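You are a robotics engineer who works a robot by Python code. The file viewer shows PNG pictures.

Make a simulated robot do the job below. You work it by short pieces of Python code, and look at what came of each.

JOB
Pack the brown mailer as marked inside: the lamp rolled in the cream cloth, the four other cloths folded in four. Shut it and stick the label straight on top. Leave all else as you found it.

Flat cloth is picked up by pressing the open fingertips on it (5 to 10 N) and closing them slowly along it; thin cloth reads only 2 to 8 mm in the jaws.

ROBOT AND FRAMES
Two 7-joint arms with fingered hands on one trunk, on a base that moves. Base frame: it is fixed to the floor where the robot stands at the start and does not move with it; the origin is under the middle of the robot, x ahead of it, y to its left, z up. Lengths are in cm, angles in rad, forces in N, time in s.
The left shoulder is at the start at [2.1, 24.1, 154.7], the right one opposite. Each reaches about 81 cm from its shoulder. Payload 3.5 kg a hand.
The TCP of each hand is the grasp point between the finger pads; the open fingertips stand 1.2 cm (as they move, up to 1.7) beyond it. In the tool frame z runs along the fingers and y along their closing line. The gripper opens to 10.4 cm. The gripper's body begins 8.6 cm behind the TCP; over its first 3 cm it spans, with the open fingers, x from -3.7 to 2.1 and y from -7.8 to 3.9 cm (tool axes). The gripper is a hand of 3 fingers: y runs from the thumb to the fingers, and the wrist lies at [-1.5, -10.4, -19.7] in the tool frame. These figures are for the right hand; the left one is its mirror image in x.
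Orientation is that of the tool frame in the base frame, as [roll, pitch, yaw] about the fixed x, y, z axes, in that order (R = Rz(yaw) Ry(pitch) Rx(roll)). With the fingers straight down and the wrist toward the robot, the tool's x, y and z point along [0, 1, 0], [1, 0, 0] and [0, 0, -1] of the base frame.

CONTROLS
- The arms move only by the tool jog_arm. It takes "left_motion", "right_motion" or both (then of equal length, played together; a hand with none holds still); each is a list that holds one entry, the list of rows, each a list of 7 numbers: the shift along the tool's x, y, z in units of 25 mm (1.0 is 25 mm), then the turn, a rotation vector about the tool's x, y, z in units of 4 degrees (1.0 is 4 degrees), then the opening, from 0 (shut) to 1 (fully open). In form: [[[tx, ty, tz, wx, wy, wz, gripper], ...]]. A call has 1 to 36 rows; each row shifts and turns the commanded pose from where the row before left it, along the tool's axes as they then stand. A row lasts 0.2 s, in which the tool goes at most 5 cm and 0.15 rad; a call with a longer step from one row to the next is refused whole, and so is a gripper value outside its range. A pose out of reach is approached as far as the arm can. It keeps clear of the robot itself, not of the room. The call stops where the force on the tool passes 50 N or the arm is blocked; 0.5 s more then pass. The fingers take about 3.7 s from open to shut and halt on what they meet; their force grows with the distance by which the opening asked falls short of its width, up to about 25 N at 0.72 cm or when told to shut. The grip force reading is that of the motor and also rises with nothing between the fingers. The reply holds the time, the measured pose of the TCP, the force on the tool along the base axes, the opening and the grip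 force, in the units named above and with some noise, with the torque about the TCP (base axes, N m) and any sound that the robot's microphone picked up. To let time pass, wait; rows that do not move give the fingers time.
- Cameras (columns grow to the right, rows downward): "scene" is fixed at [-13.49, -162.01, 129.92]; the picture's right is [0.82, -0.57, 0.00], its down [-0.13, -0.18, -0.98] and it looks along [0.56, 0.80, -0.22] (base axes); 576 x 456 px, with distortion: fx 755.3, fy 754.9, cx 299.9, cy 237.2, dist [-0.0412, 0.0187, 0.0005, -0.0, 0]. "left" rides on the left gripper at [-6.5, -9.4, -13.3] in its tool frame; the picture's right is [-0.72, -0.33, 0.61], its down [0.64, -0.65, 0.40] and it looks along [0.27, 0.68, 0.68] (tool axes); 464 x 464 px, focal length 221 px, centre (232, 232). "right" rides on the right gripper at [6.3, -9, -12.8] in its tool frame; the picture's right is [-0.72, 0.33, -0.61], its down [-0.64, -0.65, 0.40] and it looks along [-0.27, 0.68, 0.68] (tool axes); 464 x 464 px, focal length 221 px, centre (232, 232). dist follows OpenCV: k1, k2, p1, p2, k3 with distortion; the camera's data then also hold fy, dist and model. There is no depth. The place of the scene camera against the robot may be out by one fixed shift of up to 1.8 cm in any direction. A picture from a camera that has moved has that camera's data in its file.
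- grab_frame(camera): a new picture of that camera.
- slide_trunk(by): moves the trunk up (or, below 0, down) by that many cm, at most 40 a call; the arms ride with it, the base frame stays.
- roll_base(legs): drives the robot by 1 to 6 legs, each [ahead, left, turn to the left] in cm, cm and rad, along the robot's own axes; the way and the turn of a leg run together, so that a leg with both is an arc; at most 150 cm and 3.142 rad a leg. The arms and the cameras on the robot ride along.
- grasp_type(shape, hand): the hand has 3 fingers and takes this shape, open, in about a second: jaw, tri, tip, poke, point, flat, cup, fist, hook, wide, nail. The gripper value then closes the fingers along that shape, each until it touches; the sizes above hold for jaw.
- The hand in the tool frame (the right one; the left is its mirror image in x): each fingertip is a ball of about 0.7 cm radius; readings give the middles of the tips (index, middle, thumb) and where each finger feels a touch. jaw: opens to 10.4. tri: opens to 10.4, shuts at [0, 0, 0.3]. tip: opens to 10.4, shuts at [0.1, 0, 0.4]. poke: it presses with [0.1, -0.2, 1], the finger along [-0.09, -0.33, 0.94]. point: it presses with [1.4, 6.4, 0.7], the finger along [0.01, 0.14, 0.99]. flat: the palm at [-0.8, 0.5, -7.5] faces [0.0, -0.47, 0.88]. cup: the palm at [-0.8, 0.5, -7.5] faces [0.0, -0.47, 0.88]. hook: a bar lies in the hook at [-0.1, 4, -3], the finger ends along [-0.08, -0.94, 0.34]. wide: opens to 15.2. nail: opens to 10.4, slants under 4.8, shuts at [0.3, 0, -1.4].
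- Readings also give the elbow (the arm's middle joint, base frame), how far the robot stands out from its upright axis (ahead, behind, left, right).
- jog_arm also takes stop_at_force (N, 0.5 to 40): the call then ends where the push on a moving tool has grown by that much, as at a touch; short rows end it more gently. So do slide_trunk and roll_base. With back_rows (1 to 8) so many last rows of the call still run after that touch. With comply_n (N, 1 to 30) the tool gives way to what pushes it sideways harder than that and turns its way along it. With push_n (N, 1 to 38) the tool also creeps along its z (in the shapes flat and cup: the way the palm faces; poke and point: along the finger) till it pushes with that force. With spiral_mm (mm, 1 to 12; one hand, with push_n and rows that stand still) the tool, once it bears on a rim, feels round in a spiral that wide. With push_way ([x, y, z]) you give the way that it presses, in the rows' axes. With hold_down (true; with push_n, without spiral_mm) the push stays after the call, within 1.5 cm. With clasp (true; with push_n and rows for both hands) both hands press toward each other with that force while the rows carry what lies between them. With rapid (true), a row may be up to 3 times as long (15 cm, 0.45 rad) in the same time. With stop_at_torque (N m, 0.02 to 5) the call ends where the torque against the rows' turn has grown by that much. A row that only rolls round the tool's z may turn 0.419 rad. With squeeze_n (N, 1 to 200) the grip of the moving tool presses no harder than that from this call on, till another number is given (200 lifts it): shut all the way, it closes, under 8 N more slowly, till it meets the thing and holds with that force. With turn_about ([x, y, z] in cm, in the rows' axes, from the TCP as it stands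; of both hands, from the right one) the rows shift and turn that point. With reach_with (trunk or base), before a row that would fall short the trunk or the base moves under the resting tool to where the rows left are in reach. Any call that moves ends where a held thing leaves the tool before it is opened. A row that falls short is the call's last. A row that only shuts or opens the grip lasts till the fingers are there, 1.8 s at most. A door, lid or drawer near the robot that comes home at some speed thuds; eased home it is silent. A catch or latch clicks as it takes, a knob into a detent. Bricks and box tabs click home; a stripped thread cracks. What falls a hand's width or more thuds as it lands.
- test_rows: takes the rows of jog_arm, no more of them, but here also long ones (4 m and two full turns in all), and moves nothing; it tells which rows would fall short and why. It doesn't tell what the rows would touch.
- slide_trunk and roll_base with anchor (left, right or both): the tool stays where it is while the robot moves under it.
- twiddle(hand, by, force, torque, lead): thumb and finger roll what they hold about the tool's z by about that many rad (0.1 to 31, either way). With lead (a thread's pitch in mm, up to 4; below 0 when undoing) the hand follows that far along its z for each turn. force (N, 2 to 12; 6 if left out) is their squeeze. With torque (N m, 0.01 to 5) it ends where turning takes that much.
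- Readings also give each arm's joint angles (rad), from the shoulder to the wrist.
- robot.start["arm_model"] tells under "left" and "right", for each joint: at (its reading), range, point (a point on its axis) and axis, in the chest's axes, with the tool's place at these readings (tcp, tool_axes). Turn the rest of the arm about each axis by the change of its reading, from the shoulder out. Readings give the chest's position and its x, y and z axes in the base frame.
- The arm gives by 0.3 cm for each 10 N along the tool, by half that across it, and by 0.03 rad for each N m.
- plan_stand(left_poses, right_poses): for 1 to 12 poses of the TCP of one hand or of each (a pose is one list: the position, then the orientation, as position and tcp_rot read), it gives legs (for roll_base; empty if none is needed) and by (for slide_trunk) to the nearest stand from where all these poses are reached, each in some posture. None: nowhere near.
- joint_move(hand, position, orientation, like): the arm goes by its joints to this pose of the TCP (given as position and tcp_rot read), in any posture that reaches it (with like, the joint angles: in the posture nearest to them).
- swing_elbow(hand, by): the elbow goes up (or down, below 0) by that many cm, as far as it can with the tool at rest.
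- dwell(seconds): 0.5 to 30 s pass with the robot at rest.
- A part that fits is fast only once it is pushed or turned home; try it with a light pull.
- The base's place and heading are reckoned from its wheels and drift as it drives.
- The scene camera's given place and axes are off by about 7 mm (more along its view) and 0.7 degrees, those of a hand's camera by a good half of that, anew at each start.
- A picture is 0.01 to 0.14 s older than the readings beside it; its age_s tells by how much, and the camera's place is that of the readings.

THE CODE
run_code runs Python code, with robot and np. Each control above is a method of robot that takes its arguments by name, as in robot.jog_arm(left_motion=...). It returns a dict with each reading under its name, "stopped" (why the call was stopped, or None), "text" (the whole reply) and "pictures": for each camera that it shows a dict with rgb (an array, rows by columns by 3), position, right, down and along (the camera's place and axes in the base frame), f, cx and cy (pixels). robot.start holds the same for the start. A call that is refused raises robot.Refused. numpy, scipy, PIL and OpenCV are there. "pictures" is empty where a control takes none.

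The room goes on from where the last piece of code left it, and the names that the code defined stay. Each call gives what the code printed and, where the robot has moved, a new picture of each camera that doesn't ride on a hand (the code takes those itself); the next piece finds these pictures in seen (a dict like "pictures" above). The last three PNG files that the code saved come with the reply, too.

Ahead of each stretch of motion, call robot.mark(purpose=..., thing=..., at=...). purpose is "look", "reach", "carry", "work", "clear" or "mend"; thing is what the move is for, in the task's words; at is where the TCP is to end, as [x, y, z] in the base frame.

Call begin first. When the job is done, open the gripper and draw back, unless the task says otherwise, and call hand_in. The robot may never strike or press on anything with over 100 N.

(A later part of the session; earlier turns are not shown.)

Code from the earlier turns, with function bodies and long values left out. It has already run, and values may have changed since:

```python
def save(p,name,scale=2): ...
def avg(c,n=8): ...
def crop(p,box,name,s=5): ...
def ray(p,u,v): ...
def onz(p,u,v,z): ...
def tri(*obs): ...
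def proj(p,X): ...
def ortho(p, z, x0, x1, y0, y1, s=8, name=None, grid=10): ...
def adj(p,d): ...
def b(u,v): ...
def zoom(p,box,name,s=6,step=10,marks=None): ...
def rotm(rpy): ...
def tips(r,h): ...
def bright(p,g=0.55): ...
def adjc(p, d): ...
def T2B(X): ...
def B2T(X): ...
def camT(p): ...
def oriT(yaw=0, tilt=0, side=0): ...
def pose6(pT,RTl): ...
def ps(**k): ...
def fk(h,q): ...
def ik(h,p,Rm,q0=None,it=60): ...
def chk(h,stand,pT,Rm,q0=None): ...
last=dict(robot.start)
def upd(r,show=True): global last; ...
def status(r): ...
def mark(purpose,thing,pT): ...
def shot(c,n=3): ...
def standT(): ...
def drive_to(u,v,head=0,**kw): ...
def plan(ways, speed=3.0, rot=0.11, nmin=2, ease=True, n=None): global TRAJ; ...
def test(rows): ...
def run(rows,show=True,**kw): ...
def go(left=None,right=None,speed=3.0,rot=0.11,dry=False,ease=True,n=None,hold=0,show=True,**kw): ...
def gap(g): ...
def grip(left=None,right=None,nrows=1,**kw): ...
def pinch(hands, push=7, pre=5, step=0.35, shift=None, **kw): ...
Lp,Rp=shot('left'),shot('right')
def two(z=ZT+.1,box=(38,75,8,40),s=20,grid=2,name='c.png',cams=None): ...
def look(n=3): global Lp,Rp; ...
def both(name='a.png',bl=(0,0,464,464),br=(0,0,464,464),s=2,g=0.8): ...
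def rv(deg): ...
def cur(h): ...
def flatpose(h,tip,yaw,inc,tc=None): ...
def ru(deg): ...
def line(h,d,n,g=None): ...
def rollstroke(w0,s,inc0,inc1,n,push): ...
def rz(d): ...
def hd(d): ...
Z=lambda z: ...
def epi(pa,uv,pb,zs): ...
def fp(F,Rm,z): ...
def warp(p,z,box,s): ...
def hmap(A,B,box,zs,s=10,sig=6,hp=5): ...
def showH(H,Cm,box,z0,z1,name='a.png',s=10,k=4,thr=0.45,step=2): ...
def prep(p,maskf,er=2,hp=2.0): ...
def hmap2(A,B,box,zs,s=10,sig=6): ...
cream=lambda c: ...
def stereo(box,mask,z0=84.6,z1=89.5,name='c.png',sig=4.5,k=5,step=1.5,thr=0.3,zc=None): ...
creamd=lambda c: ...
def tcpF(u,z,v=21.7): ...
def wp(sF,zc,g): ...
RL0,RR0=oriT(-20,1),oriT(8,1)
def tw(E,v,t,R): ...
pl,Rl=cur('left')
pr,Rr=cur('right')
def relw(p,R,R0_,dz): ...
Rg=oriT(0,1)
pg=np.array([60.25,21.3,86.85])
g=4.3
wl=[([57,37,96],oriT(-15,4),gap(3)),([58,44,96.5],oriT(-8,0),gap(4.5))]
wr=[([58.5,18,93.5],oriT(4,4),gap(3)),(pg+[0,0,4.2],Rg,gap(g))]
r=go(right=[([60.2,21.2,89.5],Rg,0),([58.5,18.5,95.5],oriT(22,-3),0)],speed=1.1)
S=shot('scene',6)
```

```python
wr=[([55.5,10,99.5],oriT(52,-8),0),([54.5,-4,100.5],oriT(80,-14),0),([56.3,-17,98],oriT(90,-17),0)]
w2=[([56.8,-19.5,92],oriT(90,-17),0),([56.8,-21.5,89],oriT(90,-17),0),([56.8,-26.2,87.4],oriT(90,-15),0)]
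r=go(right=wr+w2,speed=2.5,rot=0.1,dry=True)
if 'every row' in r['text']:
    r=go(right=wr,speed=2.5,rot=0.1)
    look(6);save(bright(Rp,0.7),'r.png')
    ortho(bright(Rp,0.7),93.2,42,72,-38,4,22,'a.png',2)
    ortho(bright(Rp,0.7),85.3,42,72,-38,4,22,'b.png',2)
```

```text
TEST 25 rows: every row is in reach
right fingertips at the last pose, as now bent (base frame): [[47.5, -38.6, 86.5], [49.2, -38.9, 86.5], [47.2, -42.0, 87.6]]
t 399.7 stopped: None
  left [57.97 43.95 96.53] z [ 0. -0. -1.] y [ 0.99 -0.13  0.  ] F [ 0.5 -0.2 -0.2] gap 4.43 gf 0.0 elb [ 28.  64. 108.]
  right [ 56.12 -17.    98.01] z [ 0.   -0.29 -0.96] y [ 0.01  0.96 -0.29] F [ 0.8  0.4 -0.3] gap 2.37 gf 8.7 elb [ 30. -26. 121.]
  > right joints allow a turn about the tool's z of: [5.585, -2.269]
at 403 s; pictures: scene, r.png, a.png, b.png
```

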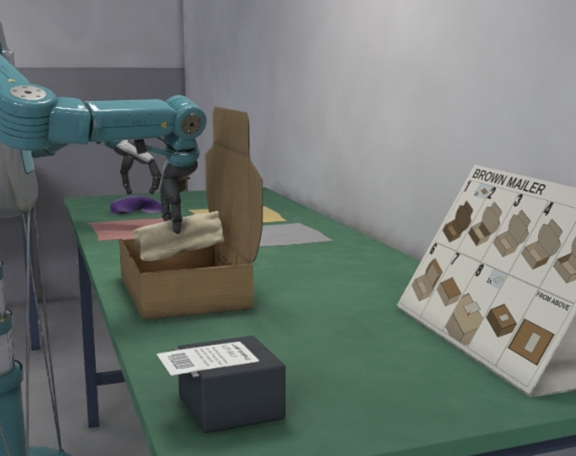

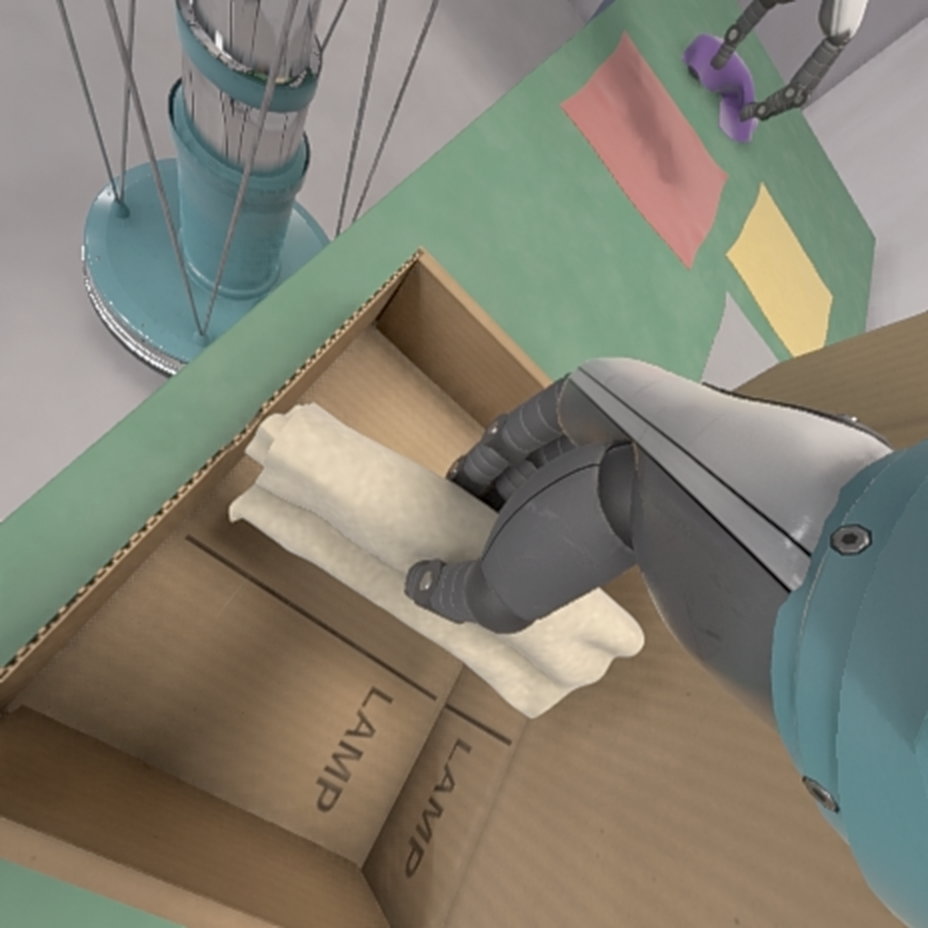

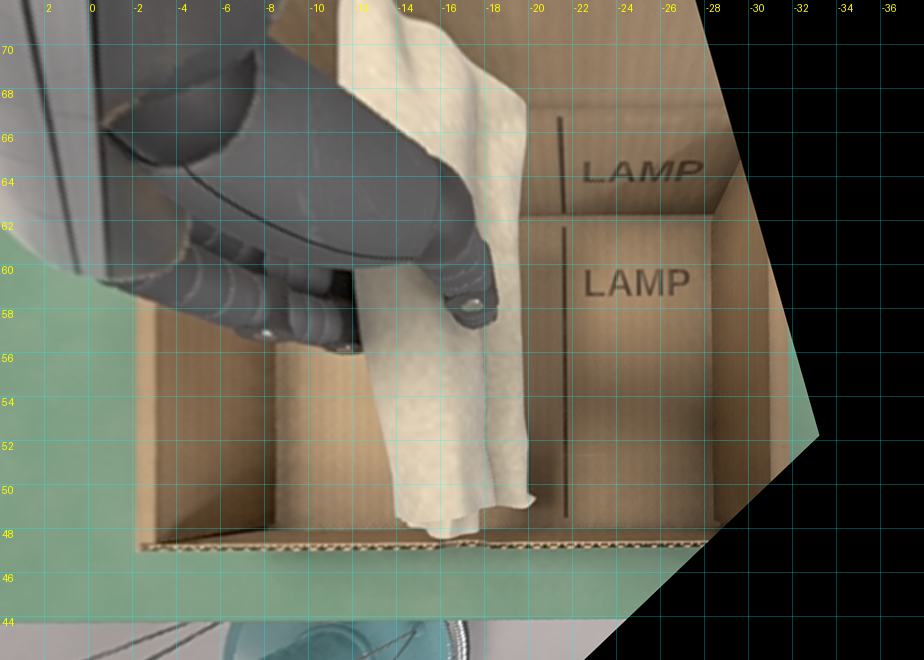

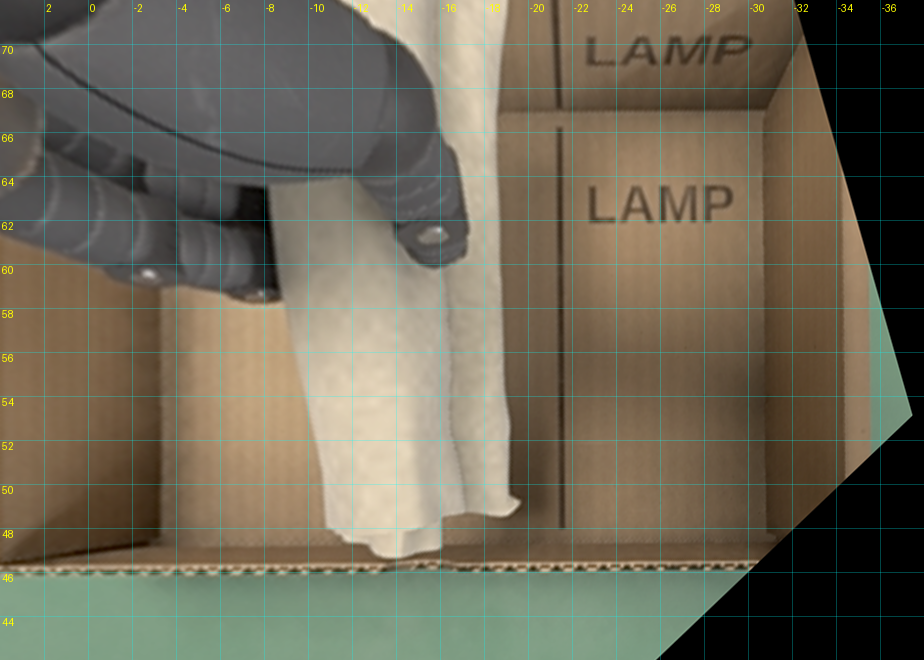

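```python
w2=[([57.3,-18.7,93],oriT(90,-17),0),([57.3,-20.3,89.4],oriT(90,-17),0),([57.3,-23,88.1],oriT(90,-15),0),([57.3,-25.6,87.85],oriT(90,-12),0)]
r=go(right=w2,speed=1.0,stop_at_force=4)
if not r['stopped']:
    r=go(right=[([57.3,-26.0,87.3],oriT(90,-11),0)],speed=0.25,stop_at_force=3)
look(6);save(bright(Rp,0.7),'r.png');ortho(bright(Rp,0.7),86.5,42,72,-38,-10,26,'b.png',2)
```

```text
t 412.2 stopped: None
  left [57.98 43.95 96.53] z [ 0. -0. -1.] y [ 0.99 -0.13  0.  ] F [ 0.3 -0.2 -0.7] gap 4.43 gf 0.0 elb [ 28.  64. 108.]
  right [ 57.29 -25.58  87.82] z [-0.   -0.21 -0.98] y [-0.    0.98 -0.21] F [ 0.9 -0.2  0. ] gap 2.37 gf 8.7 elb [ 34. -23. 117.]
  > right joints allow a turn about the tool's z of: [1.047, -0.698]
t 413.9 stopped: None
  left [57.98 43.95 96.53] z [ 0. -0. -1.] y [ 0.99 -0.13  0.  ] F [ 0.7 -0.1 -0.5] gap 4.43 gf 0.1 elb [ 28.  64. 108.]
  right [ 57.3  -26.01  87.25] z [ 0.   -0.19 -0.98] y [-0.    0.98 -0.19] F [0.9 1.5 1.1] gap 2.37 gf 9.3 elb [ 34. -22. 117.]
  > right joints allow a turn about the tool's z of: [1.047, -0.349]
at 417 s; pictures: scene, r.png, b.png
```

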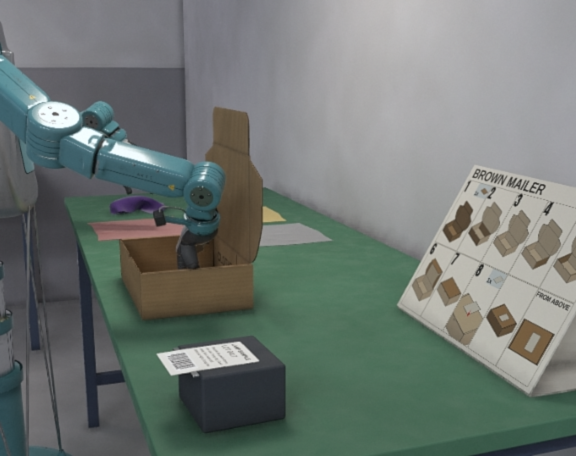

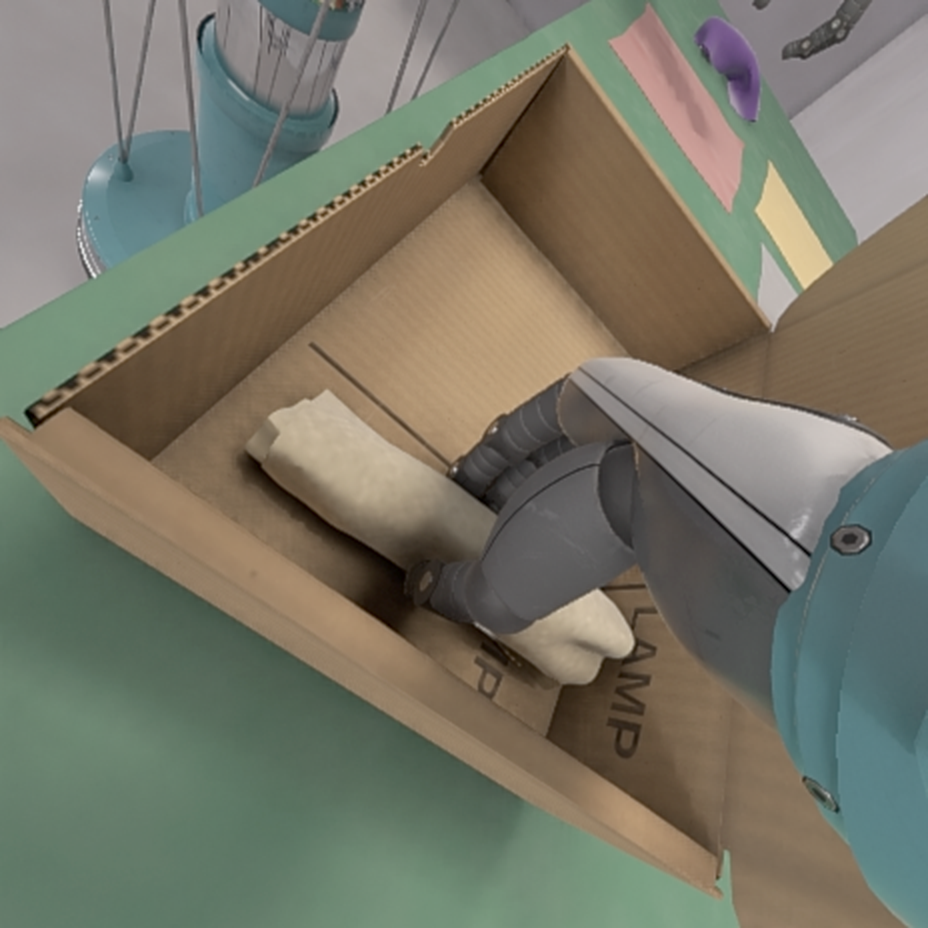

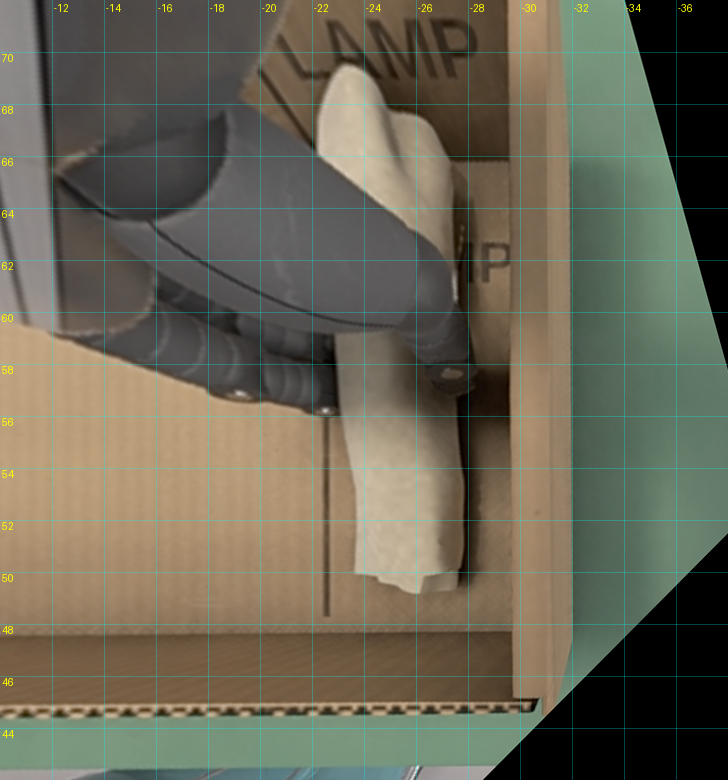

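```python
p,Rm=cur('right')
mark('clear','lamp rolled in the cream cloth',[56,-21,99])
r=go(right=[(p+[0,0.1,0.05],Rm,gap(3.7))],n=5,ease=False,hold=1,show=False)
r=go(right=[(p+[0,0.6,3.5],Rm,gap(3.8)),([56.5,-22,96.5],oriT(86,-14),gap(4.0))],speed=1.5,squeeze_n=200)
look(8);save(bright(Rp,0.7),'r.png');ortho(bright(Rp,0.7),86.5,42,72,-38,-10,26,'b.png',2)
ortho(Lp,85.1,40,78,30,70,22,'a.png',2)
```

```text
t 421.6 stopped: None
  left [57.98 43.95 96.53] z [ 0. -0. -1.] y [ 0.99 -0.13  0.  ] F [ 0.2  0.3 -0.4] gap 4.43 gf 0.0 elb [ 28.  64. 108.]
  right [ 56.48 -21.93  96.49] z [-0.01 -0.24 -0.97] y [ 0.07  0.97 -0.24] F [ 0.9 -0.2  0.3] gap 3.8 gf 0.1 elb [ 30. -26. 121.]
  > right joints allow a turn about the tool's z of: [2.967, -1.92]
at 422 s; pictures: scene, r.png, b.png, a.png
```

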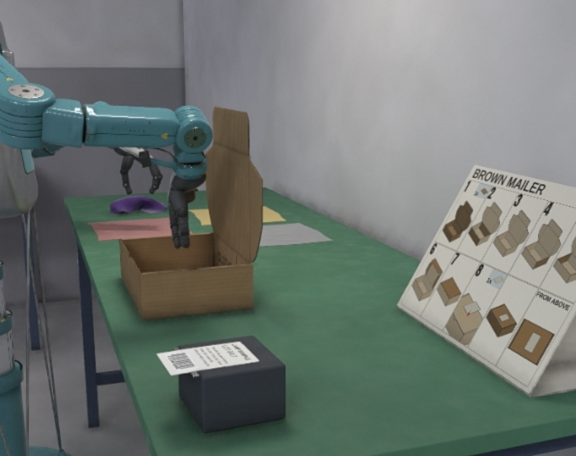

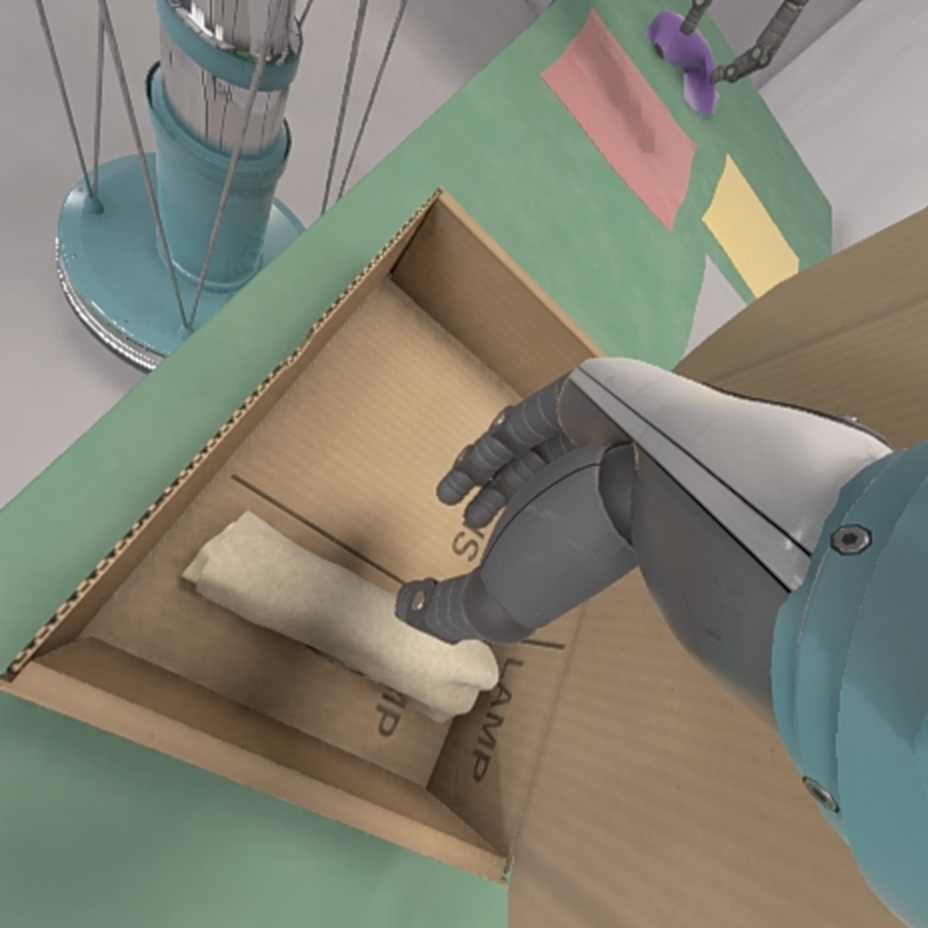

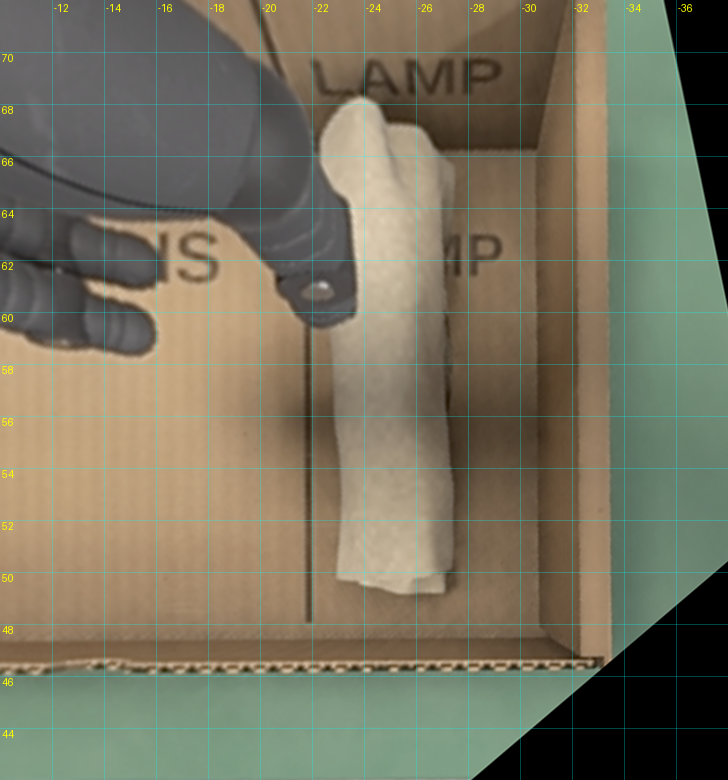

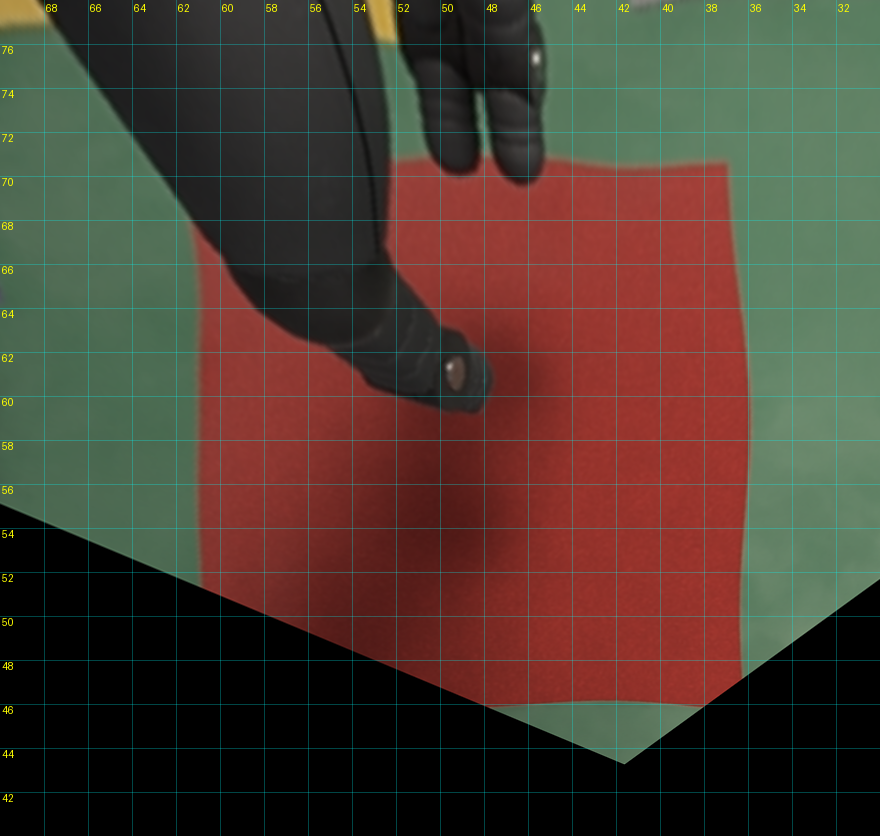

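```python
R0=oriT(0,1)
dv=48.6-standT()[0][1]
wl=[([58,41,97],oriT(-5,0),gap(4.5)),([58.3,58.6-dv,97],R0,gap(4.6))]
wr=[([54,-4,99.5],oriT(45,-5),gap(4.3)),([58.3,38.6-dv,97],R0,gap(4.6))]
r=go(left=wl,right=wr,speed=3.5,rot=0.12,dry=True)
if 'every row' in r['text']:
    mark('reach','red cloth',[58.3,38.6,86.4])
    r=go(left=wl,right=wr,speed=3.5,rot=0.12)
    drive_to(15.8,48.6)
    look(6);two(85.1,box=(40,76,30,68),s=20,name='a.png')
```

```text
TEST 15 rows: every row is in reach
left fingertips at the last pose, as now bent (base frame): [[68.0, 16.3, 96.6], [68.5, 17.9, 96.6], [62.4, 18.5, 96.6]]
right fingertips at the last pose, as now bent (base frame): [[62.8, -1.9, 96.6], [62.3, -3.5, 96.6], [57.4, -1.1, 96.6]]
t 425.1 stopped: None
  left [58.25 34.35 96.98] z [ 0.02  0.01 -1.  ] y [ 1.   -0.    0.02] F [ 0.1  0.5 -0.9] gap 4.55 gf 0.0 elb [ 31.  55. 105.]
  right [58.3  14.29 96.99] z [ 0.02 -0.   -1.  ] y [1.   0.   0.02] F [0.8 0.1 0.2] gap 4.45 gf 0.0 elb [ 34.  -9. 107.]
  > left joints allow a turn about the tool's z of: [4.189, -0.873]
  > right joints allow a turn about the tool's z of: [0.873, -4.189]
t 427.2 stopped: None
  left [58.44 59.01 96.93] z [ 0.02  0.   -1.  ] y [ 1.   -0.    0.02] F [ 0.3 -0.1 -0.3] gap 4.55 gf 0.0 elb [ 31.  80. 105.]
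  right [58.46 38.92 96.99] z [ 0.02 -0.   -1.  ] y [1.   0.   0.02] F [ 0.5  0.2 -0.2] gap 4.45 gf 0.1 elb [ 34.  15. 107.]
stand (array([16.502, 49.14 ]), np.float64(-0.008435761844881595)) [30.51, 42.11, 132.27]
at 427 s; pictures: scene, a.png
```

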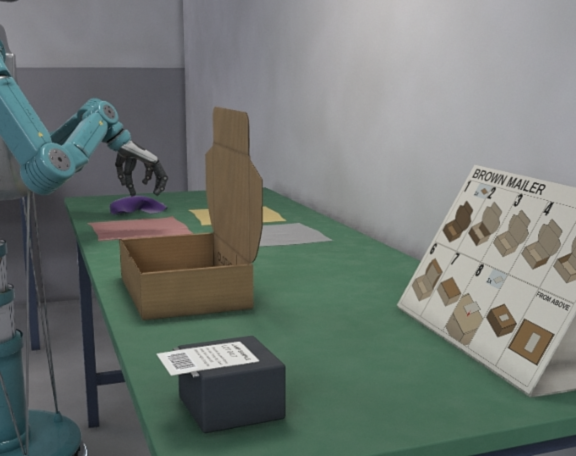

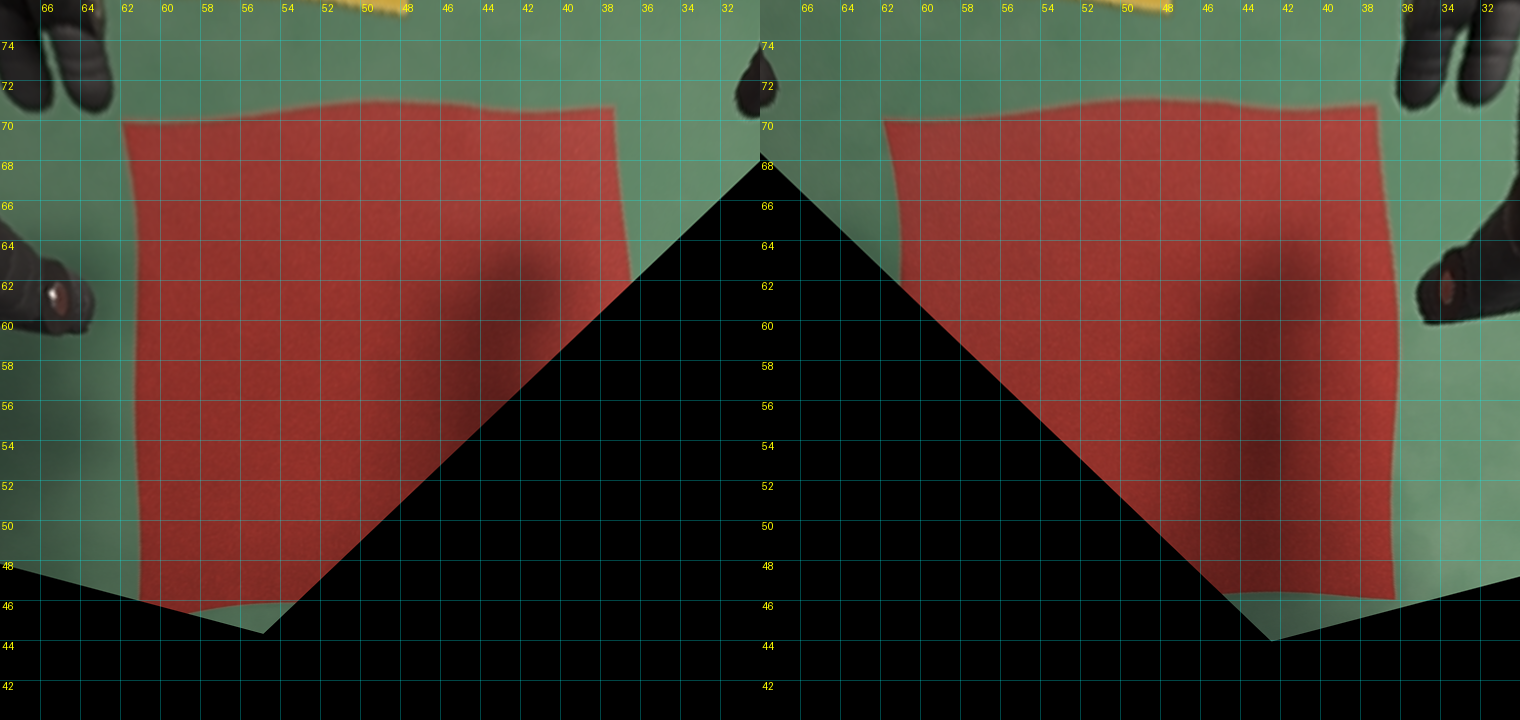

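```python
Rp_=oriT(2,1);g=4.2
pL=np.array([57.65,58.6,86.3]);pR=np.array([58.4,38.7,86.3])
mark('reach','red cloth',pL)
r=go(left=[(pL+[0,0,2],Rp_,gap(g)),(pL,Rp_,gap(g))],right=[(pR+[0,0,2],Rp_,gap(g)),(pR,Rp_,gap(g))],speed=2.0,squeeze_n=200)
mark('work','red cloth',pL)
r=pinch(['left','right'],push=7,pre=5,step=0.3)
look(6);both('b.png',s=2);two(85.1,box=(40,76,30,68),s=20,name='a.png')
```

```text
t 429.2 stopped: None
  left [57.63 58.62 86.3 ] z [ 0.02  0.01 -1.  ] y [1.   0.03 0.02] F [ 0.7  0.6 -0.3] gap 4.25 gf 0.0 elb [ 27.  79. 103.]
  right [58.44 38.71 86.37] z [ 0.01 -0.   -1.  ] y [1.   0.03 0.01] F [0.7 0.3 0.4] gap 4.17 gf 0.1 elb [ 30.  15. 105.]
  > left joints allow a turn about the tool's z of: [4.014, -0.873]
  > right joints allow a turn about the tool's z of: [1.222, -3.84]
t 436.7 stopped: None
  left [57.73 58.58 85.64] z [ 0.03 -0.   -1.  ] y [1.   0.04 0.03] F [-0.3 -0.1  9. ] gap 0.65 gf 25.2 elb [ 27.  79. 103.]
  right [58.39 38.84 85.7 ] z [ 0.02  0.   -1.  ] y [1.   0.04 0.02] F [-1.   1.1  7.5] gap 0.43 gf 24.6 elb [ 30.  15. 105.]
  > left_mean force: [0.76, -0.22, 6.74]
  > right_mean force: [1.33, 0.16, 6.63]
  > left joints allow a turn about the tool's z of: [4.014, -0.698]
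  > right joints allow a turn about the tool's z of: [1.222, -3.84]
at 437 s; pictures: scene, b.png, a.png
```

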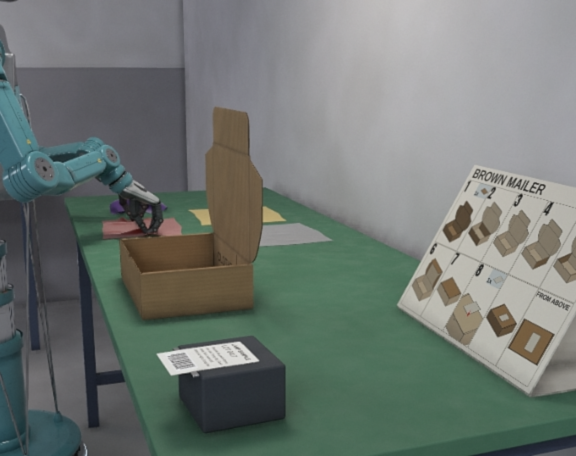

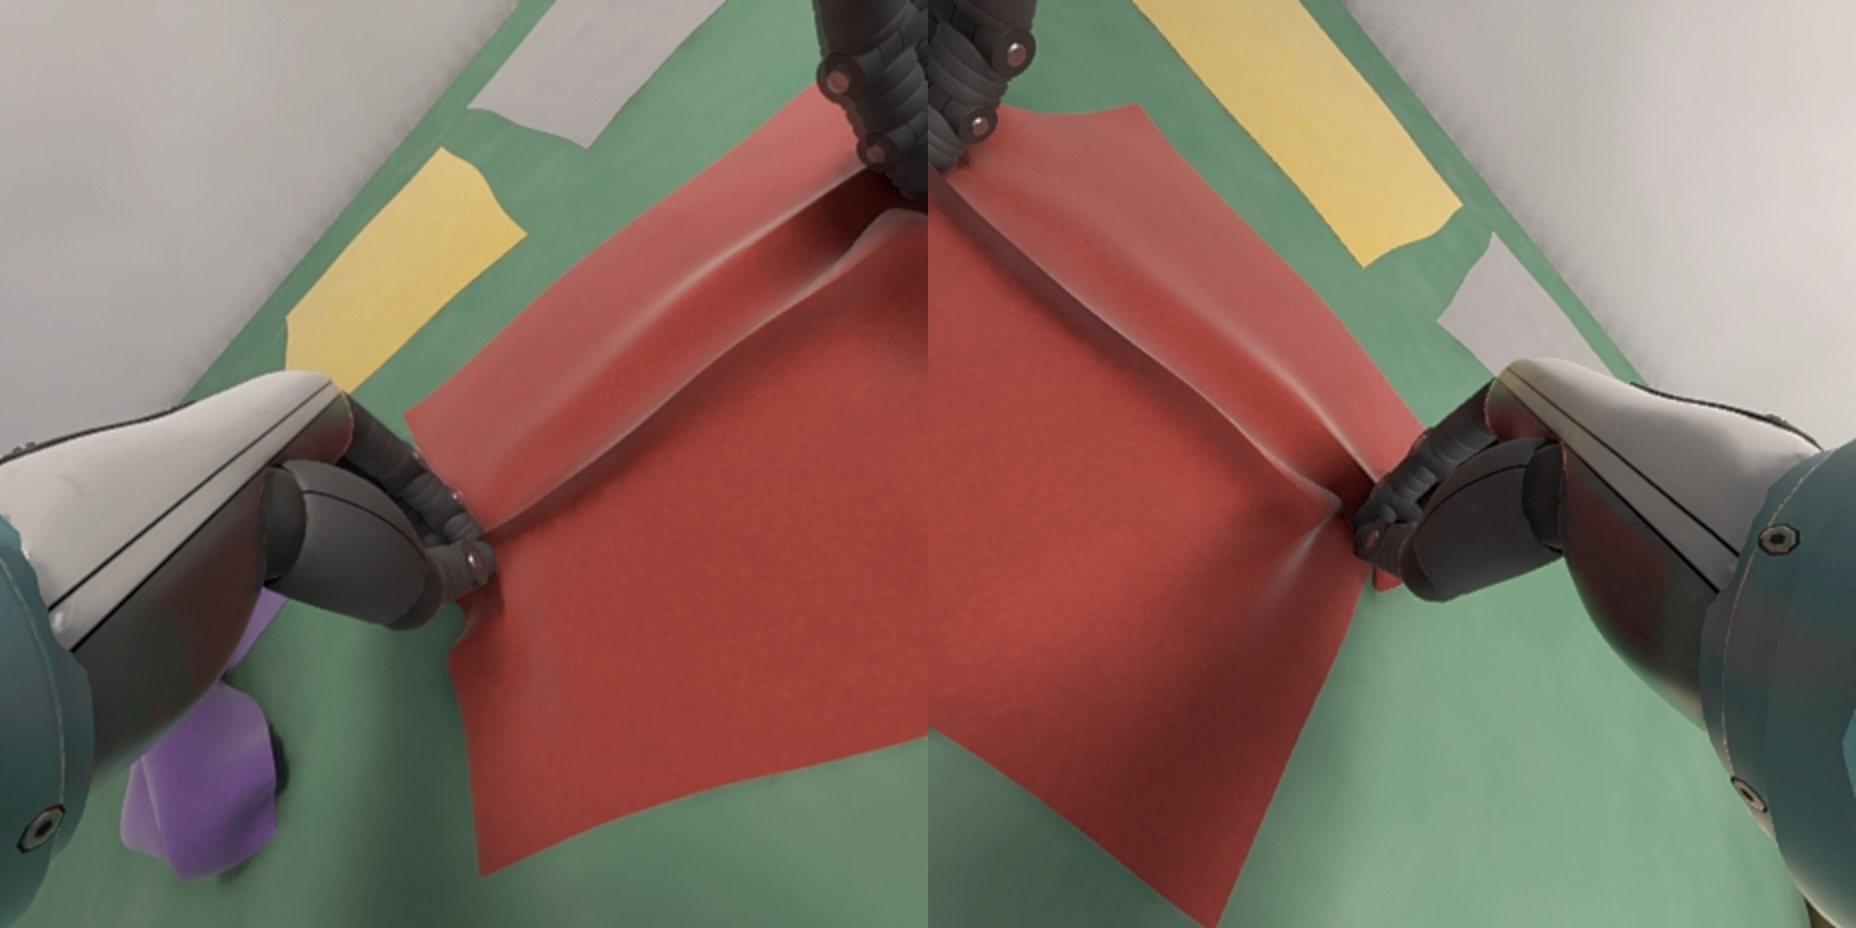

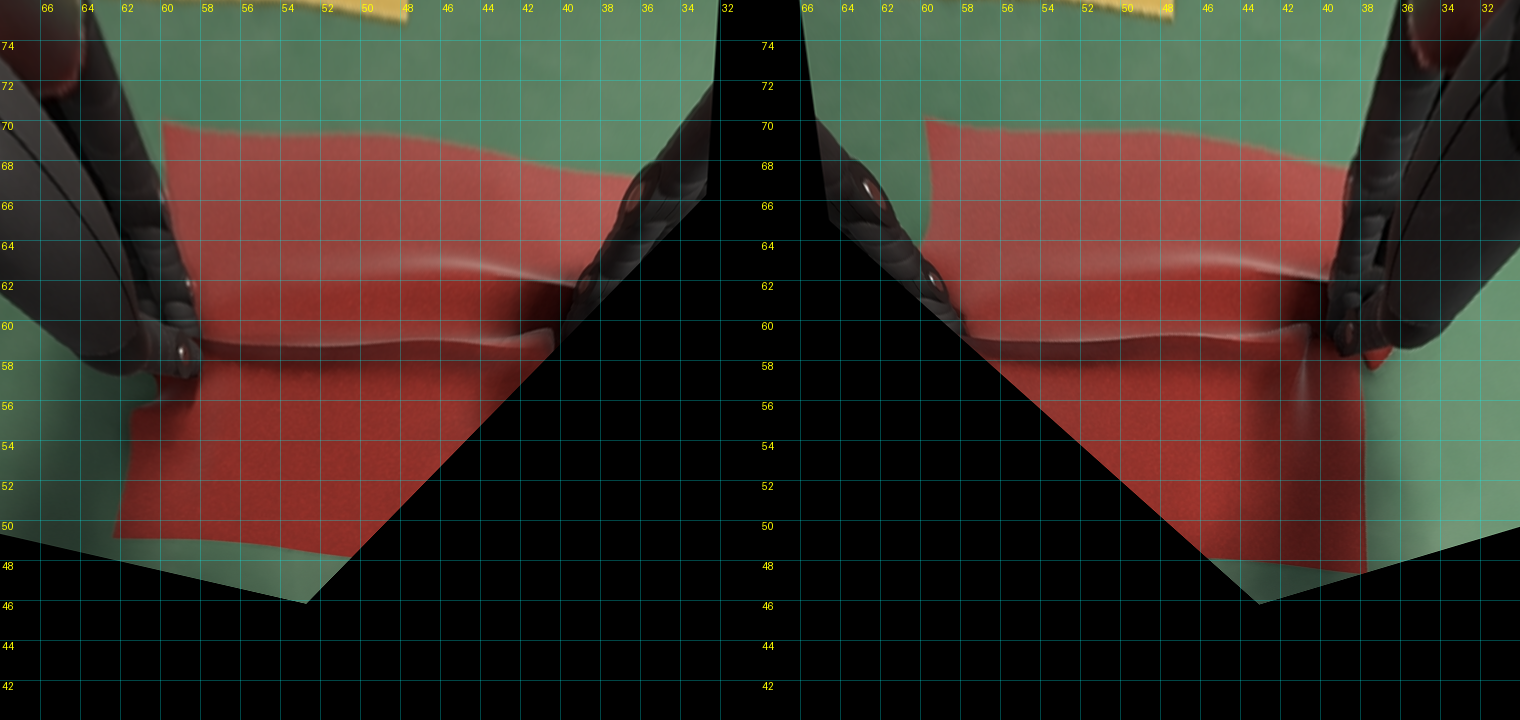

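```python
print(last['left_fingertips'],last['right_fingertips'])
print([B2T(t).round(1) for t in tips(last,'left')],[B2T(t).round(1) for t in tips(last,'right')])
look(12);both('b.png',(190,220,310,350),(150,200,270,330),s=7,g=0.55)
red=lambda c:(c[...,0]>c[...,1]*1.35)&(c[...,0]>45)
H,Cm=stereo((52,72,37,62),red,z0=84.3,z1=89,k=5,sig=4)
```

```text
[[-0.65, 1.11, 0.29], [1.13, 0.89, 0.35], [-0.33, -0.29, 0.11]] [[0.11, 0.78, 0.24], [-1.11, 0.53, 0.21], [0.01, -0.04, 0.04]]
[array([58.9, 58. , 85.8]), array([58.6, 59.7, 85.8]), array([57.5, 58.2, 86. ])] [array([59.2, 39. , 85.9]), array([59. , 37.8, 85.9]), array([58.3, 38.9, 86. ])]
du -0.19 0.43
at 437 s; pictures: b.png, c.png
```

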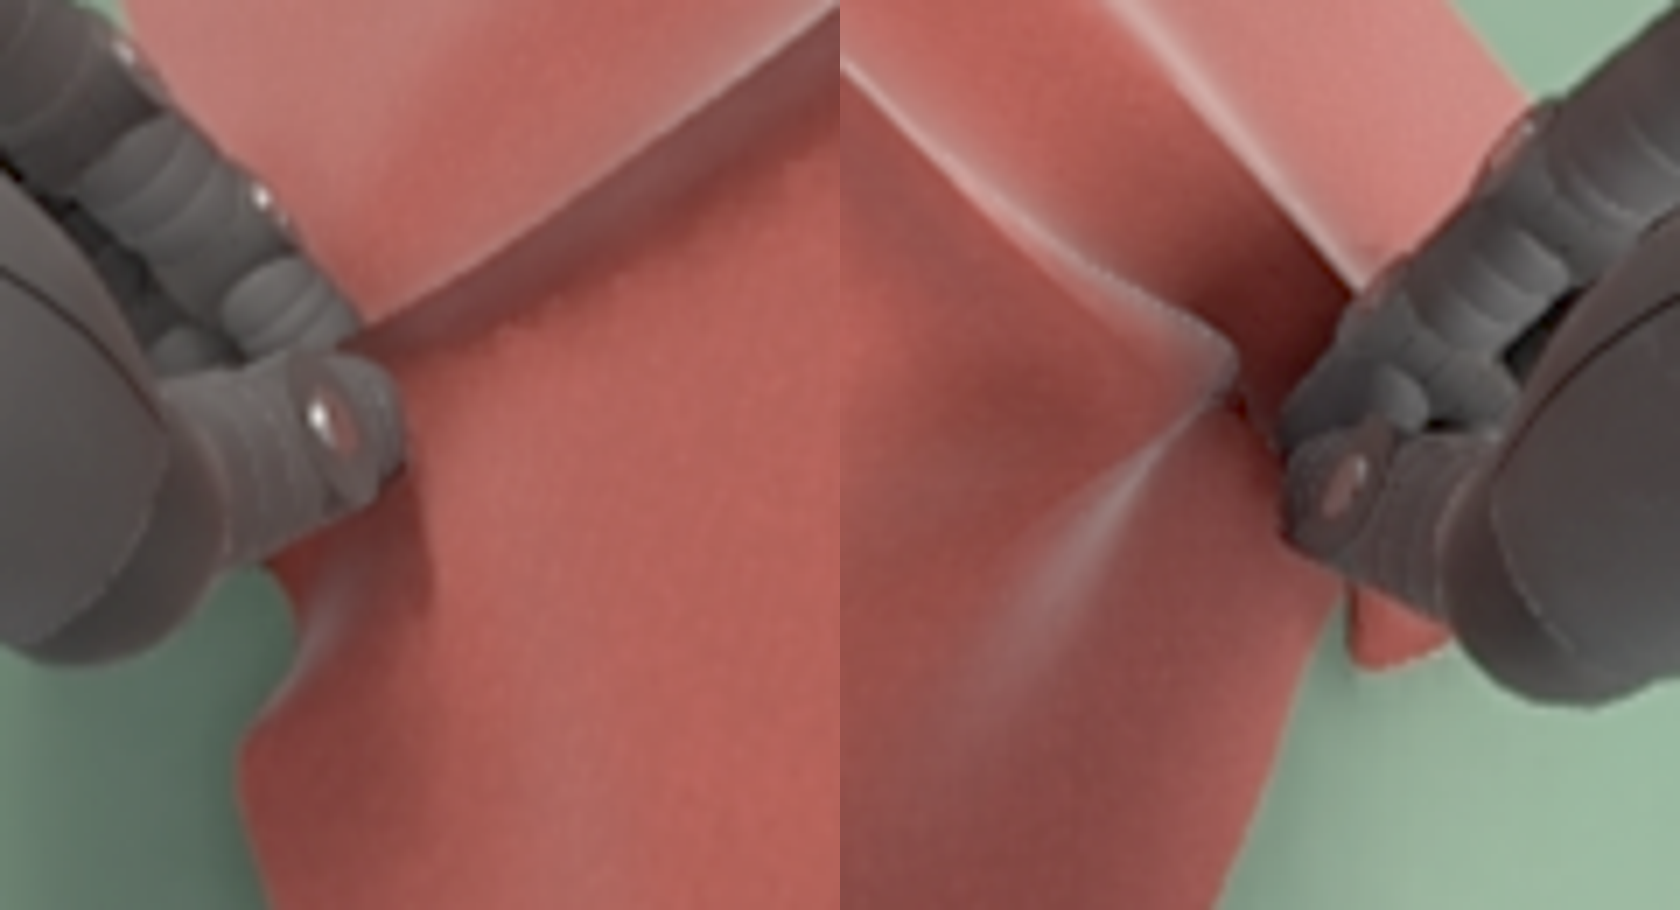

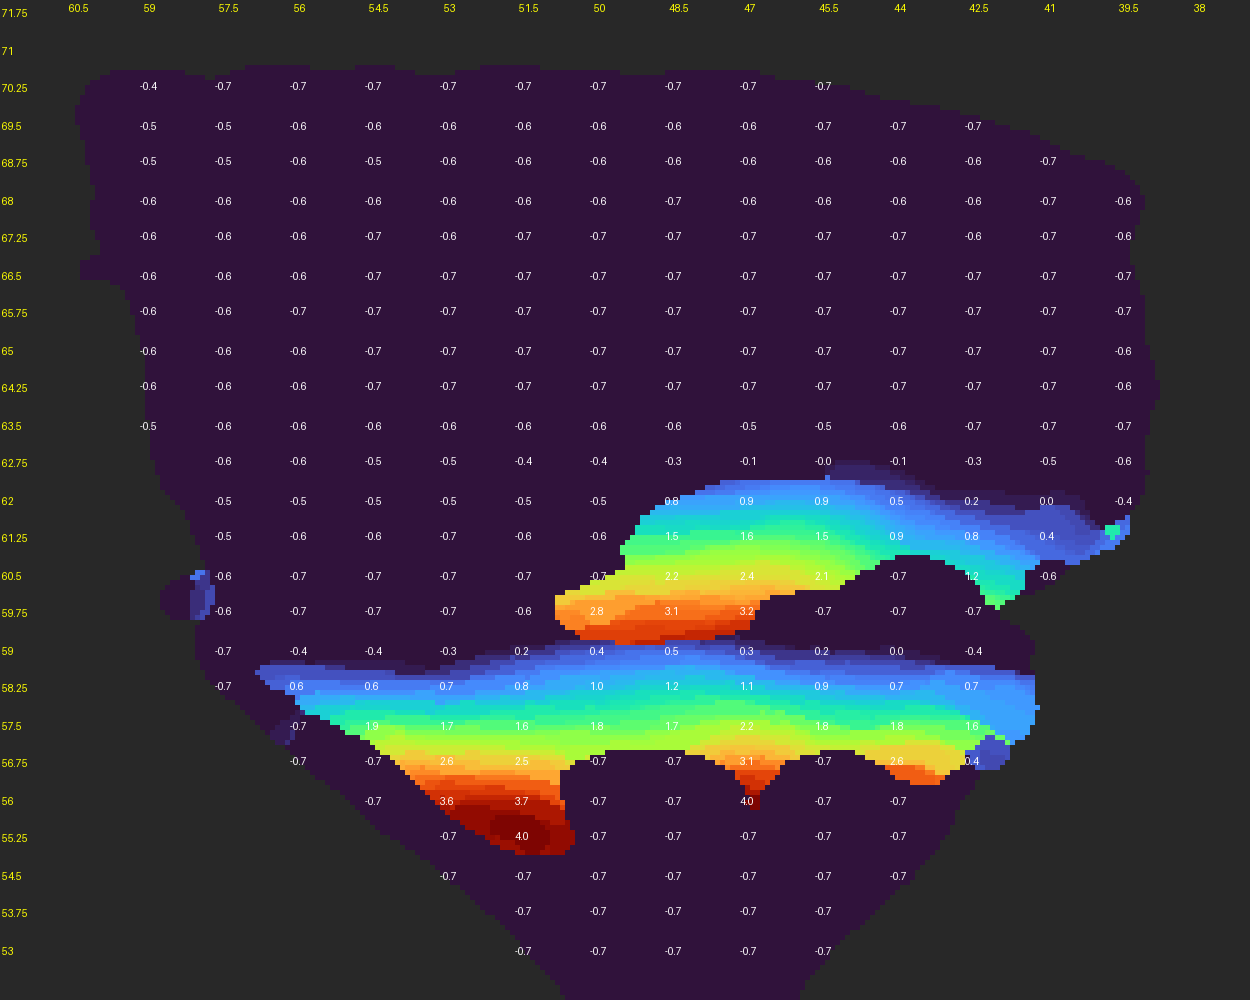

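```python
pl,Rl=cur('left');pr,Rr=cur('right')
r=go(left=[([57.9,58.6,88.6],Rp_,0)],right=[([58.6,38.8,88.6],Rp_,0)],speed=0.6)
look(8);both('b.png',s=2);two(85.1,box=(40,76,30,68),s=20,name='a.png')
print(last['left_fingertips'],last['right_fingertips'])
```

```text
t 439.0 stopped: stopped in row 7 (right hand): the held thing left the tool; the commanded pose is now the measured one
  left [57.86 58.61 88.64] z [ 0.01  0.   -1.  ] y [1.   0.04 0.01] F [ 0.3  0.3 -0.4] gap 0.34 gf 25.4 elb [ 28.  79. 104.]
  right [58.65 38.71 88.58] z [ 0.01 -0.01 -1.  ] y [1.   0.03 0.01] F [ 0.7 -0.3 -0.2] gap 0.0 gf 0.1 elb [ 31.  15. 105.]
  > left joints allow a turn about the tool's z of: [4.014, -0.873]
  > right joints allow a turn about the tool's z of: [1.222, -3.84]
  > stopped in row 7 (right hand): the held thing left the tool; the commanded pose is now the measured one
[[-1.07, 1.07, 0.44], [1.17, 0.24, -0.01], [-0.43, -0.22, 0.1]] [[0.65, 0.93, 0.45], [-1.1, 0.35, 0.3], [0.06, -0.29, 0.24]]
at 439 s; pictures: scene, b.png, a.png
```

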